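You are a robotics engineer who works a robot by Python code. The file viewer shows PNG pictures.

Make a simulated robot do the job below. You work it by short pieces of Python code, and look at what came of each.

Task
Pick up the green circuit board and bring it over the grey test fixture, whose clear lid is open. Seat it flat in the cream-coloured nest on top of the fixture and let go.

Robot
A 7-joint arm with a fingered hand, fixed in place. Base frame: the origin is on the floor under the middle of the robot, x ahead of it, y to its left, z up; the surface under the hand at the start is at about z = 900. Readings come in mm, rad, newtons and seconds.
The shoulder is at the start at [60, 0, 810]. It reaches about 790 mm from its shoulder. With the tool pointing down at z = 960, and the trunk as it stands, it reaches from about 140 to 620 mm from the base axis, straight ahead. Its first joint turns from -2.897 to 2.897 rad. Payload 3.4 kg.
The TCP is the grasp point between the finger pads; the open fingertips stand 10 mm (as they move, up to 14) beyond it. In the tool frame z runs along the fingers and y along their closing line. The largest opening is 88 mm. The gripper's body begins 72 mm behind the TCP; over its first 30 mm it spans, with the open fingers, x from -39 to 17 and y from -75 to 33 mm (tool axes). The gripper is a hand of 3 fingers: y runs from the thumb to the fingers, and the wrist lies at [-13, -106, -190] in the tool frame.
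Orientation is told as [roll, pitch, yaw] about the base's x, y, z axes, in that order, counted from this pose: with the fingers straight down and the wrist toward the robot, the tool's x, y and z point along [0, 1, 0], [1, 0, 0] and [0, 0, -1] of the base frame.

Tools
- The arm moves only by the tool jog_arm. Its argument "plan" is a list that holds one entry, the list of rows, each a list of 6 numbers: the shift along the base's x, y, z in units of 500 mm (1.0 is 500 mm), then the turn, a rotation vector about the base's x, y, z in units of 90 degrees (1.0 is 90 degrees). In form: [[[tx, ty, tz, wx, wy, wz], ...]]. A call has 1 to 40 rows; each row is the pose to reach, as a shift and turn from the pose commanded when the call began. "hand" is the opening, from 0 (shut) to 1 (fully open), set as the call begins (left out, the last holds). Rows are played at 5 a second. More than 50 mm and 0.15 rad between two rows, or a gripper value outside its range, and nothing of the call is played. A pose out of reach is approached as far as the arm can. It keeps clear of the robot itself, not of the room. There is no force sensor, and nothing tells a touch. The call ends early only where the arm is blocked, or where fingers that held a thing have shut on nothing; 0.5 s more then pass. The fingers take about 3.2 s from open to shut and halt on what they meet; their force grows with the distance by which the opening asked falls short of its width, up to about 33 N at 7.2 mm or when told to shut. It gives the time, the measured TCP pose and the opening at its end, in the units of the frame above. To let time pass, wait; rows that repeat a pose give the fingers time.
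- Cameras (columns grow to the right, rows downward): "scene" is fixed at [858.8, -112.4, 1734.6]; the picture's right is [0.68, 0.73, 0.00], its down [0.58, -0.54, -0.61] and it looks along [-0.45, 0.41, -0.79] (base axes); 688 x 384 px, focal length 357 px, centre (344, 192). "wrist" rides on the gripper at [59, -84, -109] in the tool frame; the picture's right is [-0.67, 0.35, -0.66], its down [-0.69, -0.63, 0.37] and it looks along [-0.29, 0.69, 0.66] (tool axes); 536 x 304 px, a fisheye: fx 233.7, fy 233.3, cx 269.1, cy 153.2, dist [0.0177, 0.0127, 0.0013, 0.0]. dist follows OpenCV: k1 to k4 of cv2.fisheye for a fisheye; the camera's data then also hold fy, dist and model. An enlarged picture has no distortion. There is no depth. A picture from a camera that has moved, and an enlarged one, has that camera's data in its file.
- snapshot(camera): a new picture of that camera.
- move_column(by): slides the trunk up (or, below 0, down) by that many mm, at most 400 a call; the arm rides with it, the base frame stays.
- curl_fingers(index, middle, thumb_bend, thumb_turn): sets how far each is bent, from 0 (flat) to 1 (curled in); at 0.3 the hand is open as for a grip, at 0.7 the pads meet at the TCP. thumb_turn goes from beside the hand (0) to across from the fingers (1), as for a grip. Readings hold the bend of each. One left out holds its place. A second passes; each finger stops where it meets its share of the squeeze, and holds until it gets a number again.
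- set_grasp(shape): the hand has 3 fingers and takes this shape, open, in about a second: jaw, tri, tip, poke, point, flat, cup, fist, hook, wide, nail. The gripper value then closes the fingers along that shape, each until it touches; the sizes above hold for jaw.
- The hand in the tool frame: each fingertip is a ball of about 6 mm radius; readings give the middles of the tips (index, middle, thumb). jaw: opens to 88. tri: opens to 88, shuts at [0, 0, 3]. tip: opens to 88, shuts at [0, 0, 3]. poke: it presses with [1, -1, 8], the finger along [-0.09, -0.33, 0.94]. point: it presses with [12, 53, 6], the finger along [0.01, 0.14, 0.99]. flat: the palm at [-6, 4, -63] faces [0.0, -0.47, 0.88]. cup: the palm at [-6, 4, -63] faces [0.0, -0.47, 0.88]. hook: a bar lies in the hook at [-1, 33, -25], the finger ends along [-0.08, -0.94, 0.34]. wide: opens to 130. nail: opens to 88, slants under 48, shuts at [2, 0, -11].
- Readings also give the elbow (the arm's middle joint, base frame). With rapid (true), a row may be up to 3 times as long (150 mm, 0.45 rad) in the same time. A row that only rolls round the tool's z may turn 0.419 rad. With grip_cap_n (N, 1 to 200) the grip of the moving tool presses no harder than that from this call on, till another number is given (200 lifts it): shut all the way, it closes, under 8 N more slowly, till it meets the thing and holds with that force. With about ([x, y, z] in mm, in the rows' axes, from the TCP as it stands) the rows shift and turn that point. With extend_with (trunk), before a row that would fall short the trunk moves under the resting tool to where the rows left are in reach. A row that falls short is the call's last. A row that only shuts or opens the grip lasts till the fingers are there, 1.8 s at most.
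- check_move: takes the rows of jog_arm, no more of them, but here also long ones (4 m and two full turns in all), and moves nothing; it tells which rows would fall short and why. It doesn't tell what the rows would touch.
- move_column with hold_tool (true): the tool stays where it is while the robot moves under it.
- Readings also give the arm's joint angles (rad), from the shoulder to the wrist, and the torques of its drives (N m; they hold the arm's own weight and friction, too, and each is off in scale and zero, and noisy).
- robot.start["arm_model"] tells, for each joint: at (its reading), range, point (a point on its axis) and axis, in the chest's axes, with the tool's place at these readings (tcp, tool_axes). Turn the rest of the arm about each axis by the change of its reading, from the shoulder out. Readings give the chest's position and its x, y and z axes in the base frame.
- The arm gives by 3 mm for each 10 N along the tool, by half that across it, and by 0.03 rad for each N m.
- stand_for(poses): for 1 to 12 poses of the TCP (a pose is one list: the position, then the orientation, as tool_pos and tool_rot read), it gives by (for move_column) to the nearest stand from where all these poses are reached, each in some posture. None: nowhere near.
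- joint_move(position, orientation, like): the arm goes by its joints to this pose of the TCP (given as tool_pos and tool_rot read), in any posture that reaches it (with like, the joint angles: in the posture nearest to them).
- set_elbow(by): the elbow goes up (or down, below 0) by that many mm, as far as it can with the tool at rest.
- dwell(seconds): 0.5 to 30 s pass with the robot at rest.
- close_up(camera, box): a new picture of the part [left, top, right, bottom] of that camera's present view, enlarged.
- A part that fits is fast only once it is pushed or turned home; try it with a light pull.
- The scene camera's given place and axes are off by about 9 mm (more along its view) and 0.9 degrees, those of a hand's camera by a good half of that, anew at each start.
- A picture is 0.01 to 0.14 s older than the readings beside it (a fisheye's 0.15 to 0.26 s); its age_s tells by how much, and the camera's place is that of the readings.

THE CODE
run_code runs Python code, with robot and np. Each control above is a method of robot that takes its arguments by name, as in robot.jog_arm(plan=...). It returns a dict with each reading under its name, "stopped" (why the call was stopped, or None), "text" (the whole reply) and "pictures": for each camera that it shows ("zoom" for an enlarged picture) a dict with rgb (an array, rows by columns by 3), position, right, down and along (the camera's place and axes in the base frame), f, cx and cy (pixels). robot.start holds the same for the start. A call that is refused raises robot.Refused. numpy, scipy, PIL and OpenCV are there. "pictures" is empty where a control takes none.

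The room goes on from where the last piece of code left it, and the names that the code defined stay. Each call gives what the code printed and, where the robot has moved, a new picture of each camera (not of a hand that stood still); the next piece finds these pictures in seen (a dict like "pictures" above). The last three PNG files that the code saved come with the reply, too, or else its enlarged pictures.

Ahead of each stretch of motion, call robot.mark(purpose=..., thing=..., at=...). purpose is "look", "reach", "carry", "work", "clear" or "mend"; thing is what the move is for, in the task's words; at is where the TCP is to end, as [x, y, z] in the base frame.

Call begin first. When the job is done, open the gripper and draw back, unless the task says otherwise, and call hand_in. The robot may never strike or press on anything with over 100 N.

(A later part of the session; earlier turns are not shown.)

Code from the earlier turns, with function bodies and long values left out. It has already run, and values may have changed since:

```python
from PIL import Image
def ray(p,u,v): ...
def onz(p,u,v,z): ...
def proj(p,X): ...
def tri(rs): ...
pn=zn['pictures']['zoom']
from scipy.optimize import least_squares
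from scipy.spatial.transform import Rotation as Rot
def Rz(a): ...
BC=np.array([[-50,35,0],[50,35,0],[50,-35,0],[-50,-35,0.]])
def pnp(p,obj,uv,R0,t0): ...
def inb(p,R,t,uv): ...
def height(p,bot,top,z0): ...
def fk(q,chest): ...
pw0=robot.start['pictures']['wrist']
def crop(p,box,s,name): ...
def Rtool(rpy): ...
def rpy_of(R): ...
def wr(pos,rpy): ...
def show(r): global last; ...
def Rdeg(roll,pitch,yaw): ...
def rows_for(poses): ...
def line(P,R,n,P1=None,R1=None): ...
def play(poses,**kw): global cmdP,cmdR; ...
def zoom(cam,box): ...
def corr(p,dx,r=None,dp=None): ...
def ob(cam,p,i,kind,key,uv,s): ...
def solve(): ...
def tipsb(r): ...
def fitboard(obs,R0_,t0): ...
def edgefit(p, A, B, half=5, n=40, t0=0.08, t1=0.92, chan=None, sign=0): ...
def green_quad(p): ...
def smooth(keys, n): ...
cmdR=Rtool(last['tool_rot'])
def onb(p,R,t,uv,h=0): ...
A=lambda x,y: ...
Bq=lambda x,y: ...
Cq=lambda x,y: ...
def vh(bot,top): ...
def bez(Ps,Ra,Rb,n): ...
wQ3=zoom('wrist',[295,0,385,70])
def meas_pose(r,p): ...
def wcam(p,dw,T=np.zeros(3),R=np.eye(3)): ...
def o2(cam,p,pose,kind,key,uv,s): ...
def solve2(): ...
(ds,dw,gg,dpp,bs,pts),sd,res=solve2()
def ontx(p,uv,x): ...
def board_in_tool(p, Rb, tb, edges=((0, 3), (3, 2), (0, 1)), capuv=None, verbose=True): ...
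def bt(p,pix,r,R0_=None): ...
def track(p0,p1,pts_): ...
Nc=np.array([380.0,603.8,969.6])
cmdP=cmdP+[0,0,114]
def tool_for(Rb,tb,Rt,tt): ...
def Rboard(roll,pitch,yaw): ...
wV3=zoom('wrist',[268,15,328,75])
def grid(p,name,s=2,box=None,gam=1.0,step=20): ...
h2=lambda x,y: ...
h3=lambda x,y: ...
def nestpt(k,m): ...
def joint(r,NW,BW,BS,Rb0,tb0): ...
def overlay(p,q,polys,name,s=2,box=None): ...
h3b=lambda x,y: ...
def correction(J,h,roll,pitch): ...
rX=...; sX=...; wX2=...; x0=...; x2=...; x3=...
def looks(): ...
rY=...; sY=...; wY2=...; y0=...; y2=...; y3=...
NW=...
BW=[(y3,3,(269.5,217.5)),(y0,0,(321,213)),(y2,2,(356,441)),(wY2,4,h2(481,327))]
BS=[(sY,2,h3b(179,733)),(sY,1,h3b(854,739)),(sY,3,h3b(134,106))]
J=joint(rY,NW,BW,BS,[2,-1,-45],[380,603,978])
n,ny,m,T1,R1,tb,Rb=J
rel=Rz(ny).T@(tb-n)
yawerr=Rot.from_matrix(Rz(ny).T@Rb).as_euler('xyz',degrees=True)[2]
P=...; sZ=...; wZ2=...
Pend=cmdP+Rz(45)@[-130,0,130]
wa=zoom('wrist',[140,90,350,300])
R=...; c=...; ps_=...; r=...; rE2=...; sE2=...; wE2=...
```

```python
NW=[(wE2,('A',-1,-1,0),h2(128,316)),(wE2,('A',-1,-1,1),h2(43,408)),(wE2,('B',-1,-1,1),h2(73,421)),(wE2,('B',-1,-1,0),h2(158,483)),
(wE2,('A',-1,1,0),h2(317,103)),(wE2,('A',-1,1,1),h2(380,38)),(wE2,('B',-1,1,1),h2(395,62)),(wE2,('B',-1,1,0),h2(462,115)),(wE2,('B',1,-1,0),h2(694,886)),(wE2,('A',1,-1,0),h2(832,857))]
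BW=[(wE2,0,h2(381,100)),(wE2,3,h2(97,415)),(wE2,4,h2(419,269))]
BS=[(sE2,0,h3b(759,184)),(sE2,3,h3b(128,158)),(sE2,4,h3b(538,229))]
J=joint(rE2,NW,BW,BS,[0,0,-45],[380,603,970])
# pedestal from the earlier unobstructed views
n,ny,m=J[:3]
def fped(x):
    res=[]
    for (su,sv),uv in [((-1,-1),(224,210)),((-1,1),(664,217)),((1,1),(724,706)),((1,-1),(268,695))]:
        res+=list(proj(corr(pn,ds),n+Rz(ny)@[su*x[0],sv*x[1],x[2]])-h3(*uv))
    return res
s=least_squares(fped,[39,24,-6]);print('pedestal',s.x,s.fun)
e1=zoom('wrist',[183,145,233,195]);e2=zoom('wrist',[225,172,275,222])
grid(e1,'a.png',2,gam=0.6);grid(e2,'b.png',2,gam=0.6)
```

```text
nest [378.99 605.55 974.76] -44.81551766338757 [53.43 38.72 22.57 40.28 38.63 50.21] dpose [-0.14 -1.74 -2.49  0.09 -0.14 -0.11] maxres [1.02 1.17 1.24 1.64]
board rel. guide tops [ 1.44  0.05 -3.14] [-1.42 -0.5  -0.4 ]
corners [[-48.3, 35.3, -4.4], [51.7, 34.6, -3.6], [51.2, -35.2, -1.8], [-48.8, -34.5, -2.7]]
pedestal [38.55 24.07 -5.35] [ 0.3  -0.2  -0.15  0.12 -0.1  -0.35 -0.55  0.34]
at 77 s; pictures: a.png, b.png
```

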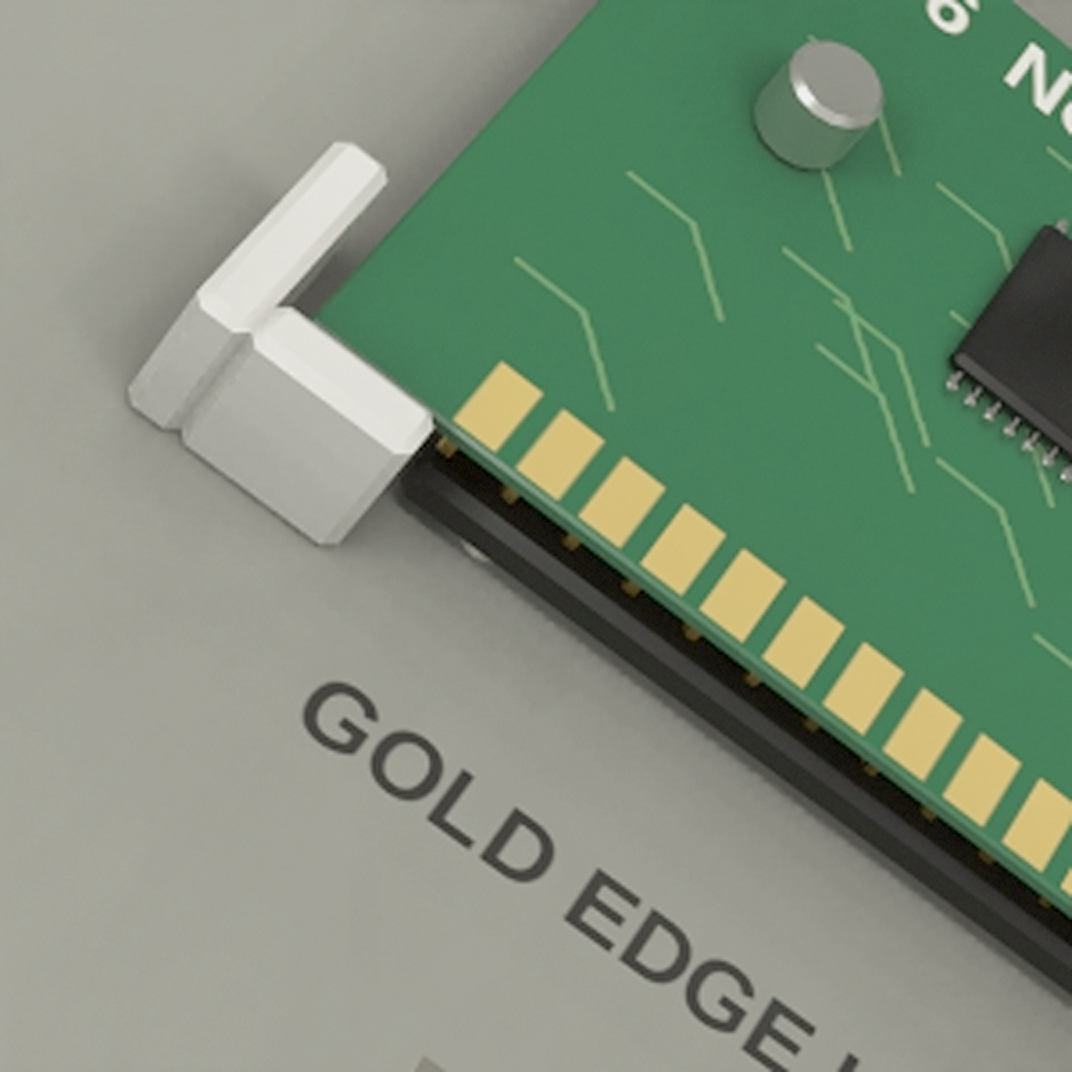

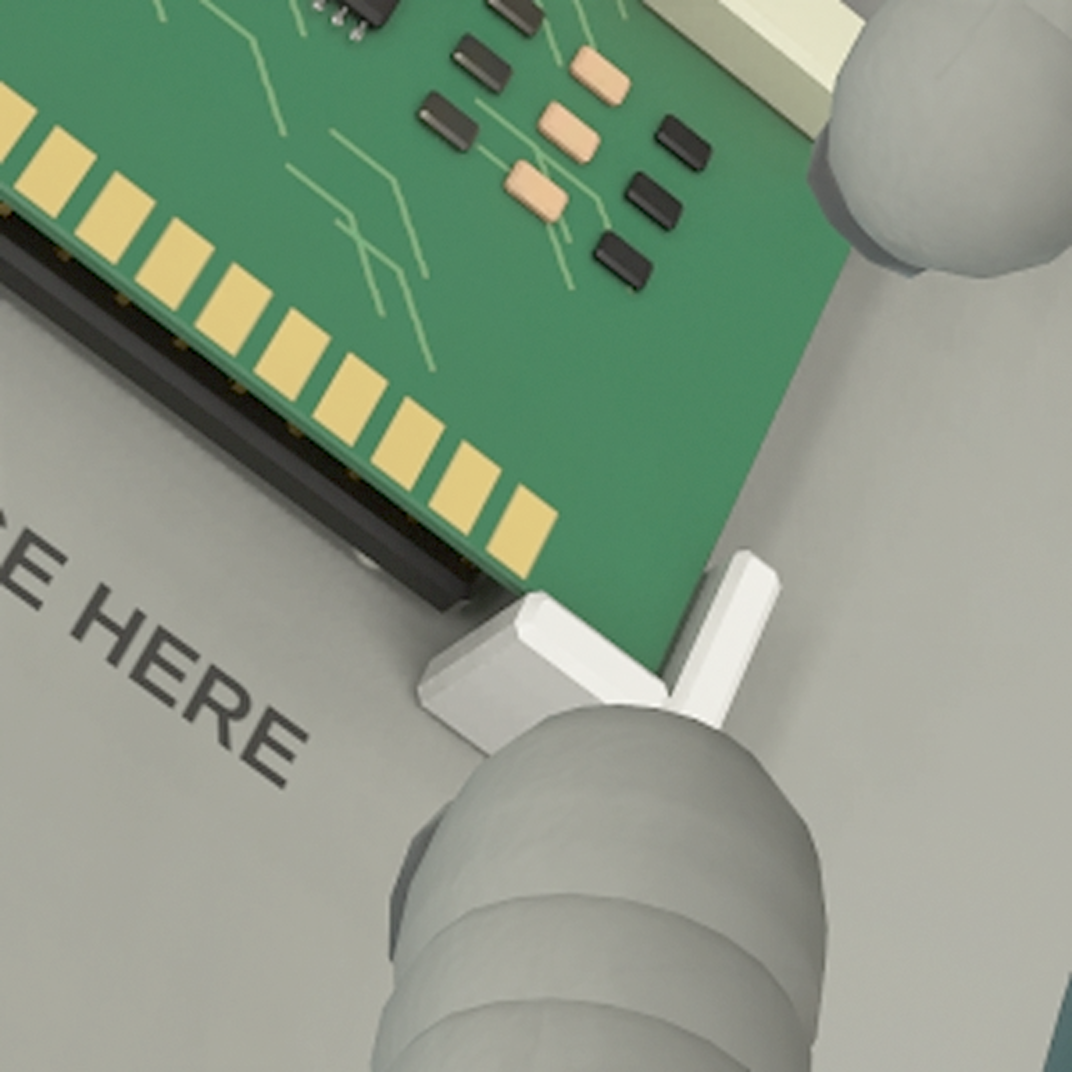

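```python
def lineres(q,Pa,Pb,pts_):
    a,b=proj(q,Pa),proj(q,Pb);d=(b-a)/np.linalg.norm(b-a);return (pts_-a)@np.array([-d[1],d[0]])
def E(p,a,b,half=2.5): return edgefit(p,a,b,half=half,n=40,t0=0,t1=1)
# bare nest
EP=[((0,3),E(pn,h3(245,209),h3(615,215))),((0,1),E(pn,h3(674,240),h3(730,690)))]
q=corr(pn,ds)
def fp(x):
    C=[n+Rz(x[0])@[su*x[1],sv*x[2],-6] for su,sv in [(-1,1),(1,1),(1,-1),(-1,-1)]]
    return [lineres(q,C[i],C[j],e) for (i,j),e in EP]
for k in (0,1):
    s=least_squares(lambda x:np.r_[fp(x)[k],1e-3*(x[1]-39),1e-3*(x[2]-25)],[ny,39,25],loss='soft_l1',f_scale=.3);print('nest edge',k,s.x,np.std(s.fun))
def scene_edges(p):
    return [((0,3),E(p,h3b(260,163),h3b(620,178))),((0,1),E(p,h3b(781,330),h3b(826,690))),((1,2),E(p,h3b(320,795),h3b(690,808),2)),((2,3),E(p,h3b(136,320),h3b(160,670),2))]
ES=scene_edges(sE2)
EW=[((0,3),E(wE2,h2(285,207),h2(150,357))),((0,1),E(wE2,h2(470,176),h2(745,410))),((1,2),E(wE2,h2(882,680),h2(810,835)))]
n,ny,m,T1,R1,tb,Rb=J
qw=wcam(wE2,dw,T1,R1);q=corr(sE2,ds)
def fb(x,usew=True):
    R=Rz(ny)@Rboard(*x[3:6]);C=[n+Rz(ny)@x[:3]+R@(c*[x[6],x[7],1]) for c in BC]
    r=[lineres(q,C[i],C[j],e) for (i,j),e in ES]+([lineres(qw,C[i],C[j],e) for (i,j),e in EW] if usew else [np.array([x[2]+3.5])])
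    return np.concatenate(r)
for u in (True,False):
    s=least_squares(lambda x:fb(x,u),[0,0,-3.5,0,0,0,1,1],loss='soft_l1',f_scale=.3);print(s.x,s.x[6:]*[100,70],np.std(s.fun))
a=np.asarray(sZ['rgb'])[40:330,190:490];b=np.asarray(sE2['rgb'])[40:330,190:490]
Image.fromarray(np.hstack([a,b]).astype(np.uint8)).resize((1500,725),Image.BICUBIC).save('a.png')
print(track(sZ,sE2,[(236,248),(229,190),(320,223),(364,224),(410,258),(408,105),(225,130)]))
print(track(wZ2,wa,[(243,108),(131,278),(240,163),(368,435),(230,335)]))
```

```text
nest edge 0 [-44.77  39.62  25.  ] 0.12282382033391197
nest edge 1 [-44.79  39.    24.83] 0.33998639110619844
[ 1.09  0.2  -3.77 -1.61 -0.05 -0.41  1.    1.  ] [99.7 70. ] 0.8796612799726671
[ 1.29  0.14 -3.5  -1.04 -0.41 -0.38  1.    1.  ] [100.3   69.86] 0.6511596476679918
[[  -2.16    1.31]
 [  79.86   -0.16]
 [  -1.8     1.9 ]
 [  -1.38    3.12]
 [  -2.7     4.11]
 [  -4.59  101.47]
 [ 472.49 -152.76]]
[[  0.5   -1.19]
 [  3.45 -11.08]
 [  0.46  -3.14]
 [ -1.18  -0.8 ]
 [ -1.17  -3.99]]
at 77 s; pictures: a.png
```

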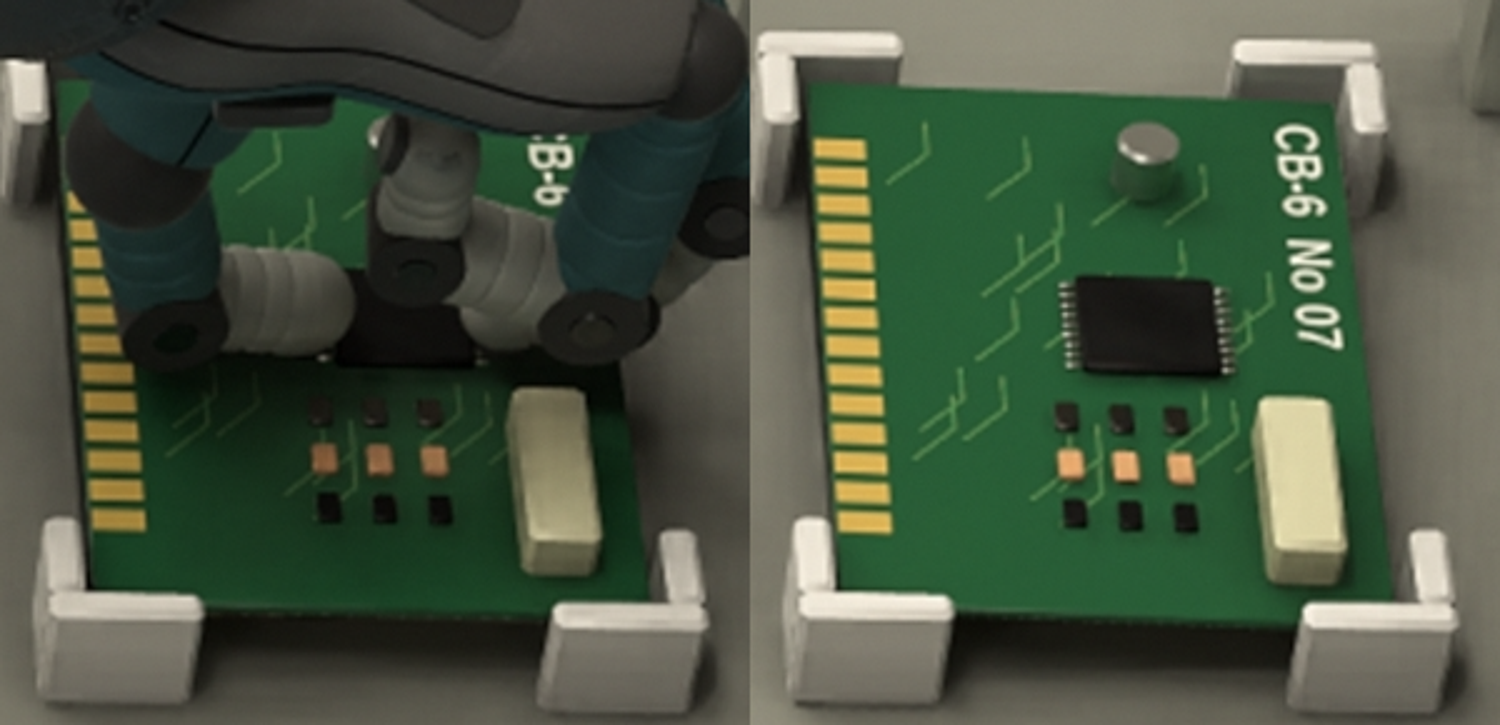

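```python
JE=J
NWx=[(x3,('A',-1,-1,0),(314,122)),(x3,('A',-1,-1,1),(140,318)),(x3,('B',-1,-1,1),(201,326)),(x3,('B',-1,-1,0),(355,415)),
(x0,('A',-1,1,0),(143,333)),(x0,('A',-1,1,1),(253,206)),(x2,('B',1,-1,0),(242,444)),(x2,('B',1,-1,1),(353,508)),(x2,('A',1,-1,0),(407,314))]
BWx=[(x3,3,(270,218)),(x0,0,(321,213)),(x2,2,(356,441)),(wX2,4,h2(481,327))]
BSx=[(sX,2,h3b(173,727)),(sX,1,h3b(852,738)),(sX,3,h3b(159,96))]
n,ny,m,T1,R1,tb,Rb=joint(rX,NWx,BWx,BSx,[2,-1,-45],[380,603,978])
for a,b in [((431,367),(159,219)),((494,405),(162,254))]:
    X,e=tri([ray(wcam(x3,dw,T1,R1),*a),ray(corr(pn,ds),*h3(*b))]);print('pin',Rz(ny).T@(X-n),e[0])
s=least_squares(fped,[39,24,-6]);print('pedestal',s.x)
def fpin(x):
    return np.r_[proj(corr(pn,ds),n+Rz(ny)@[-x[0],x[1],x[2]])-h3(159,219),proj(corr(pn,ds),n+Rz(ny)@[x[0],x[1],x[2]])-h3(196,667)]
s=least_squares(fpin,[37,-31,-5]);print('pins sym',s.x,s.fun)
# guide foot: outer bottom edge of plate B
for uv in [(305,695),(548,864)]:
    pass
grid(wQ3,'a.png',4,(110,0,350,300));grid(wV3,'b.png',4,(100,80,300,360));grid(pn,'c.png',5,(190,80,290,290))
```

```text
nest [377.42 607.85 972.39] -44.8502762663828 [53.79 38.83 22.83 40.37 38.89 50.58] dpose [-3.31  1.24 -2.85  0.13 -0.13  0.02] maxres [1.47 1.61 1.63 1.66]
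board rel. guide tops [-0.53  1.37  4.29] [ 2.46  0.38 -1.94]
corners [[-49.3, 37.9, 6.1], [50.6, 34.5, 5.5], [48.3, -35.2, 2.5], [-51.7, -31.8, 3.1]]
pin [-36.29 -31.65  -4.98] 0.027693521523948567
pin [-30.79 -31.58  -5.21] 0.03055081306756115
pedestal [38.67 24.15 -5.43]
pins sym [ 35.62 -31.61  -4.36] [ 0.3  -0.02 -0.29  0.02]
at 77 s; pictures: a.png, b.png, c.png
```

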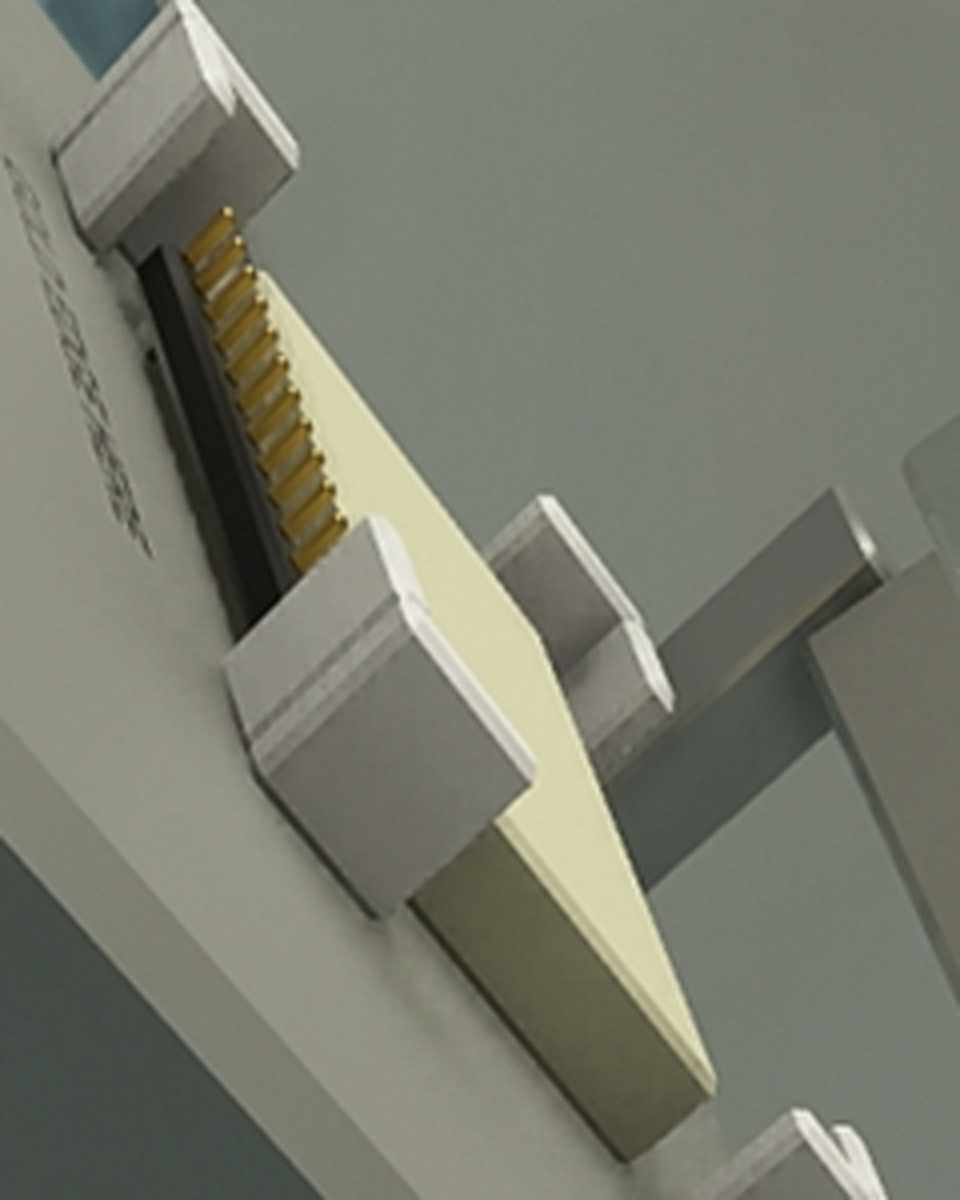

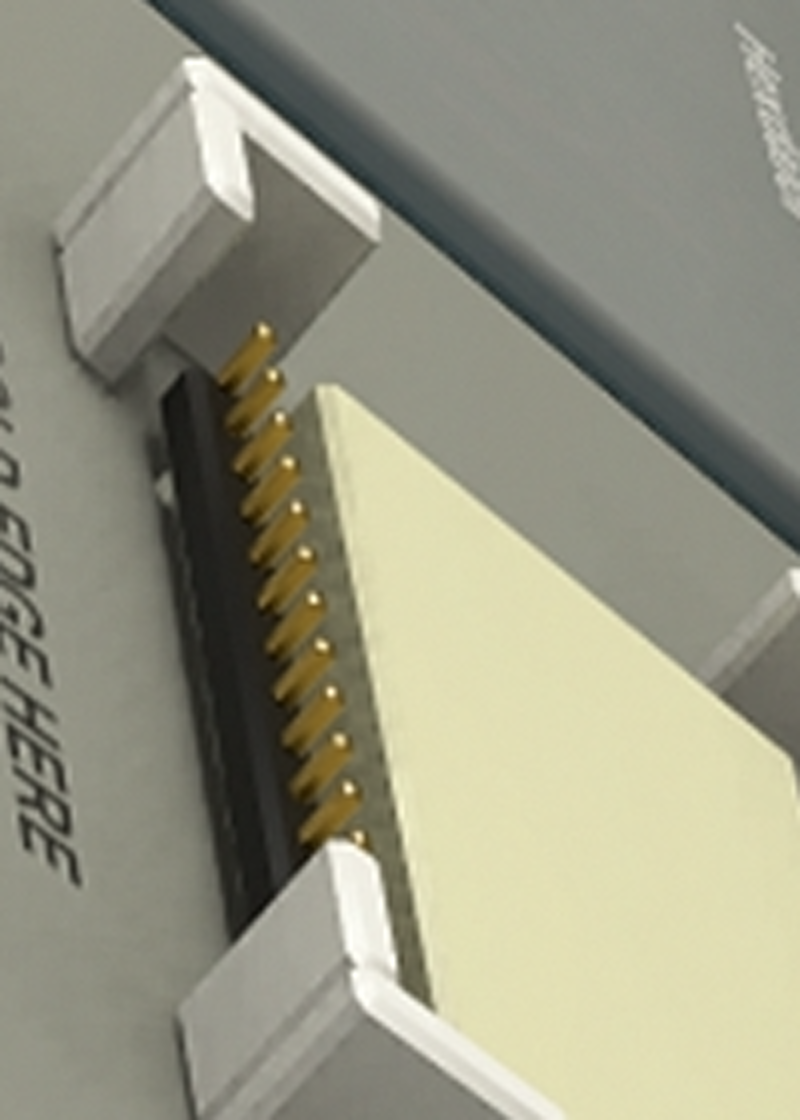

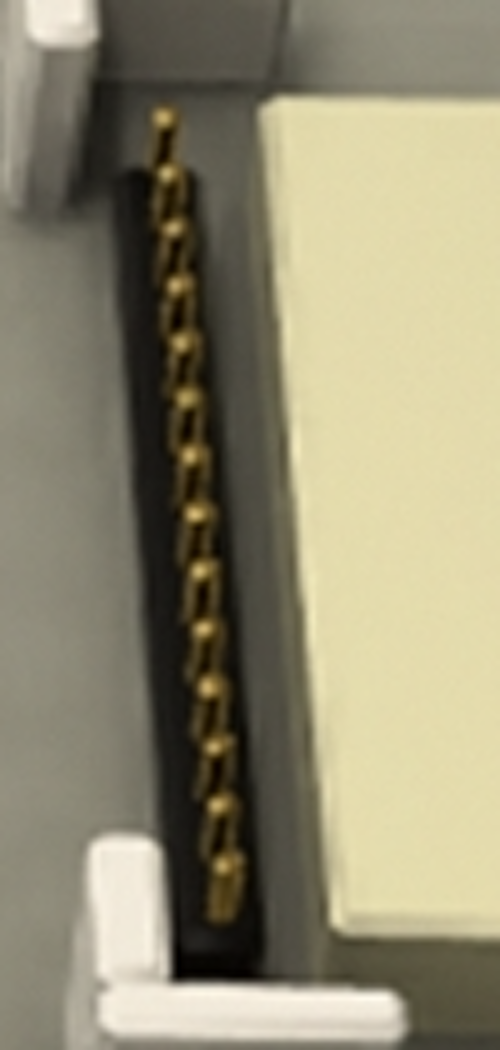

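```python
Pend=cmdP+Rz(45)@[-20,0,15]
robot.mark(purpose='clear',thing='green circuit board',at=[float(x) for x in Pend])
r=play(line(Pend,cmdR,8),hand=1.0)
sF2=zoom('scene',[355,85,455,175]);sF3=zoom('scene',[385,103,437,143])
print(track(sE2,sF3,[(236,248),(320,223),(364,224),(410,258),(408,105)]))
```

```text
stopped None | t 80.1 pos [281.0, 505.7, 1111.7] rot deg [ 7.56 -3.44 45.03] w 88.0
  bend [0.3, 0.93, 0.3, 0.97] tips [[-0.2, 49.4, 2.1], [-6.9, -4.3, -40.2], [-0.7, -50.3, 1.2]]
  q [-1.878, 0.503, -0.949, 1.515, 0.48, 0.621, 0.108] tau [-0.4, -8.62, -2.78, -4.74, 0.0, -0.39, 0.08] elbow [44.5, 144.6, 1334.3] chest [-1.0, 2.0, 1113.5]
  tips base [[315.9, 540.7, 1112.6], [284.9, 492.4, 1150.3], [246.0, 469.9, 1107.4]]
[[ 0.04  0.02]
 [ 0.    0.  ]
 [-0.01  0.  ]
 [ 0.01  0.  ]
 [ 0.   -0.  ]]
at 80 s; pictures: scene, wrist, 224_zoom.png, 225_zoom.png
```

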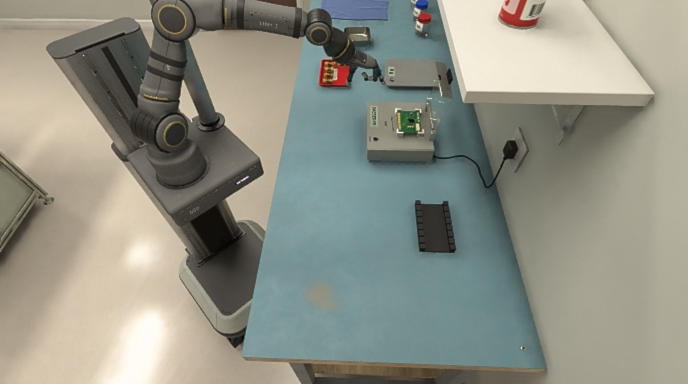

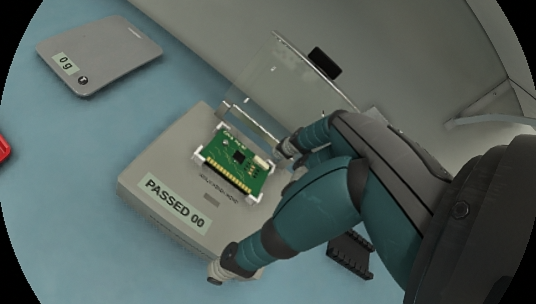

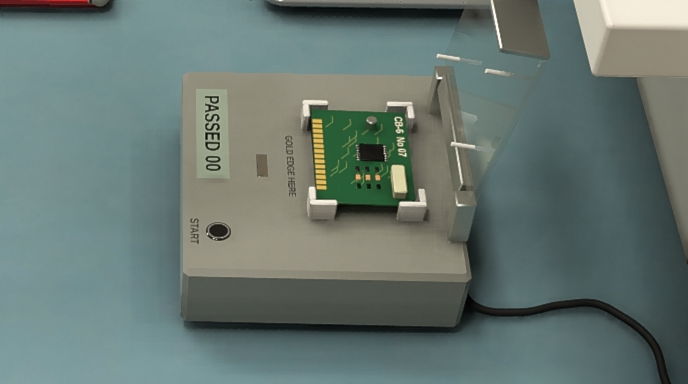

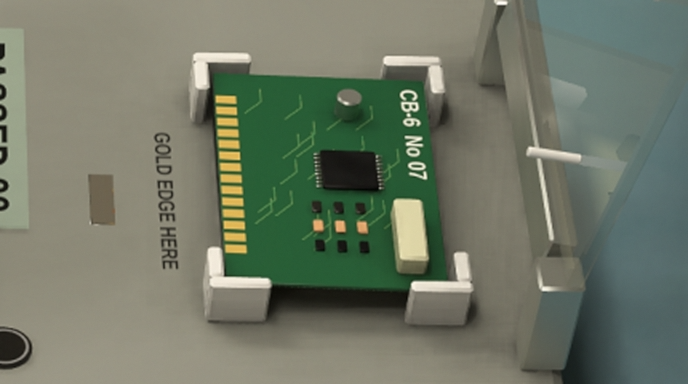

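Request:
hand_in()

```text
Handed in.
```

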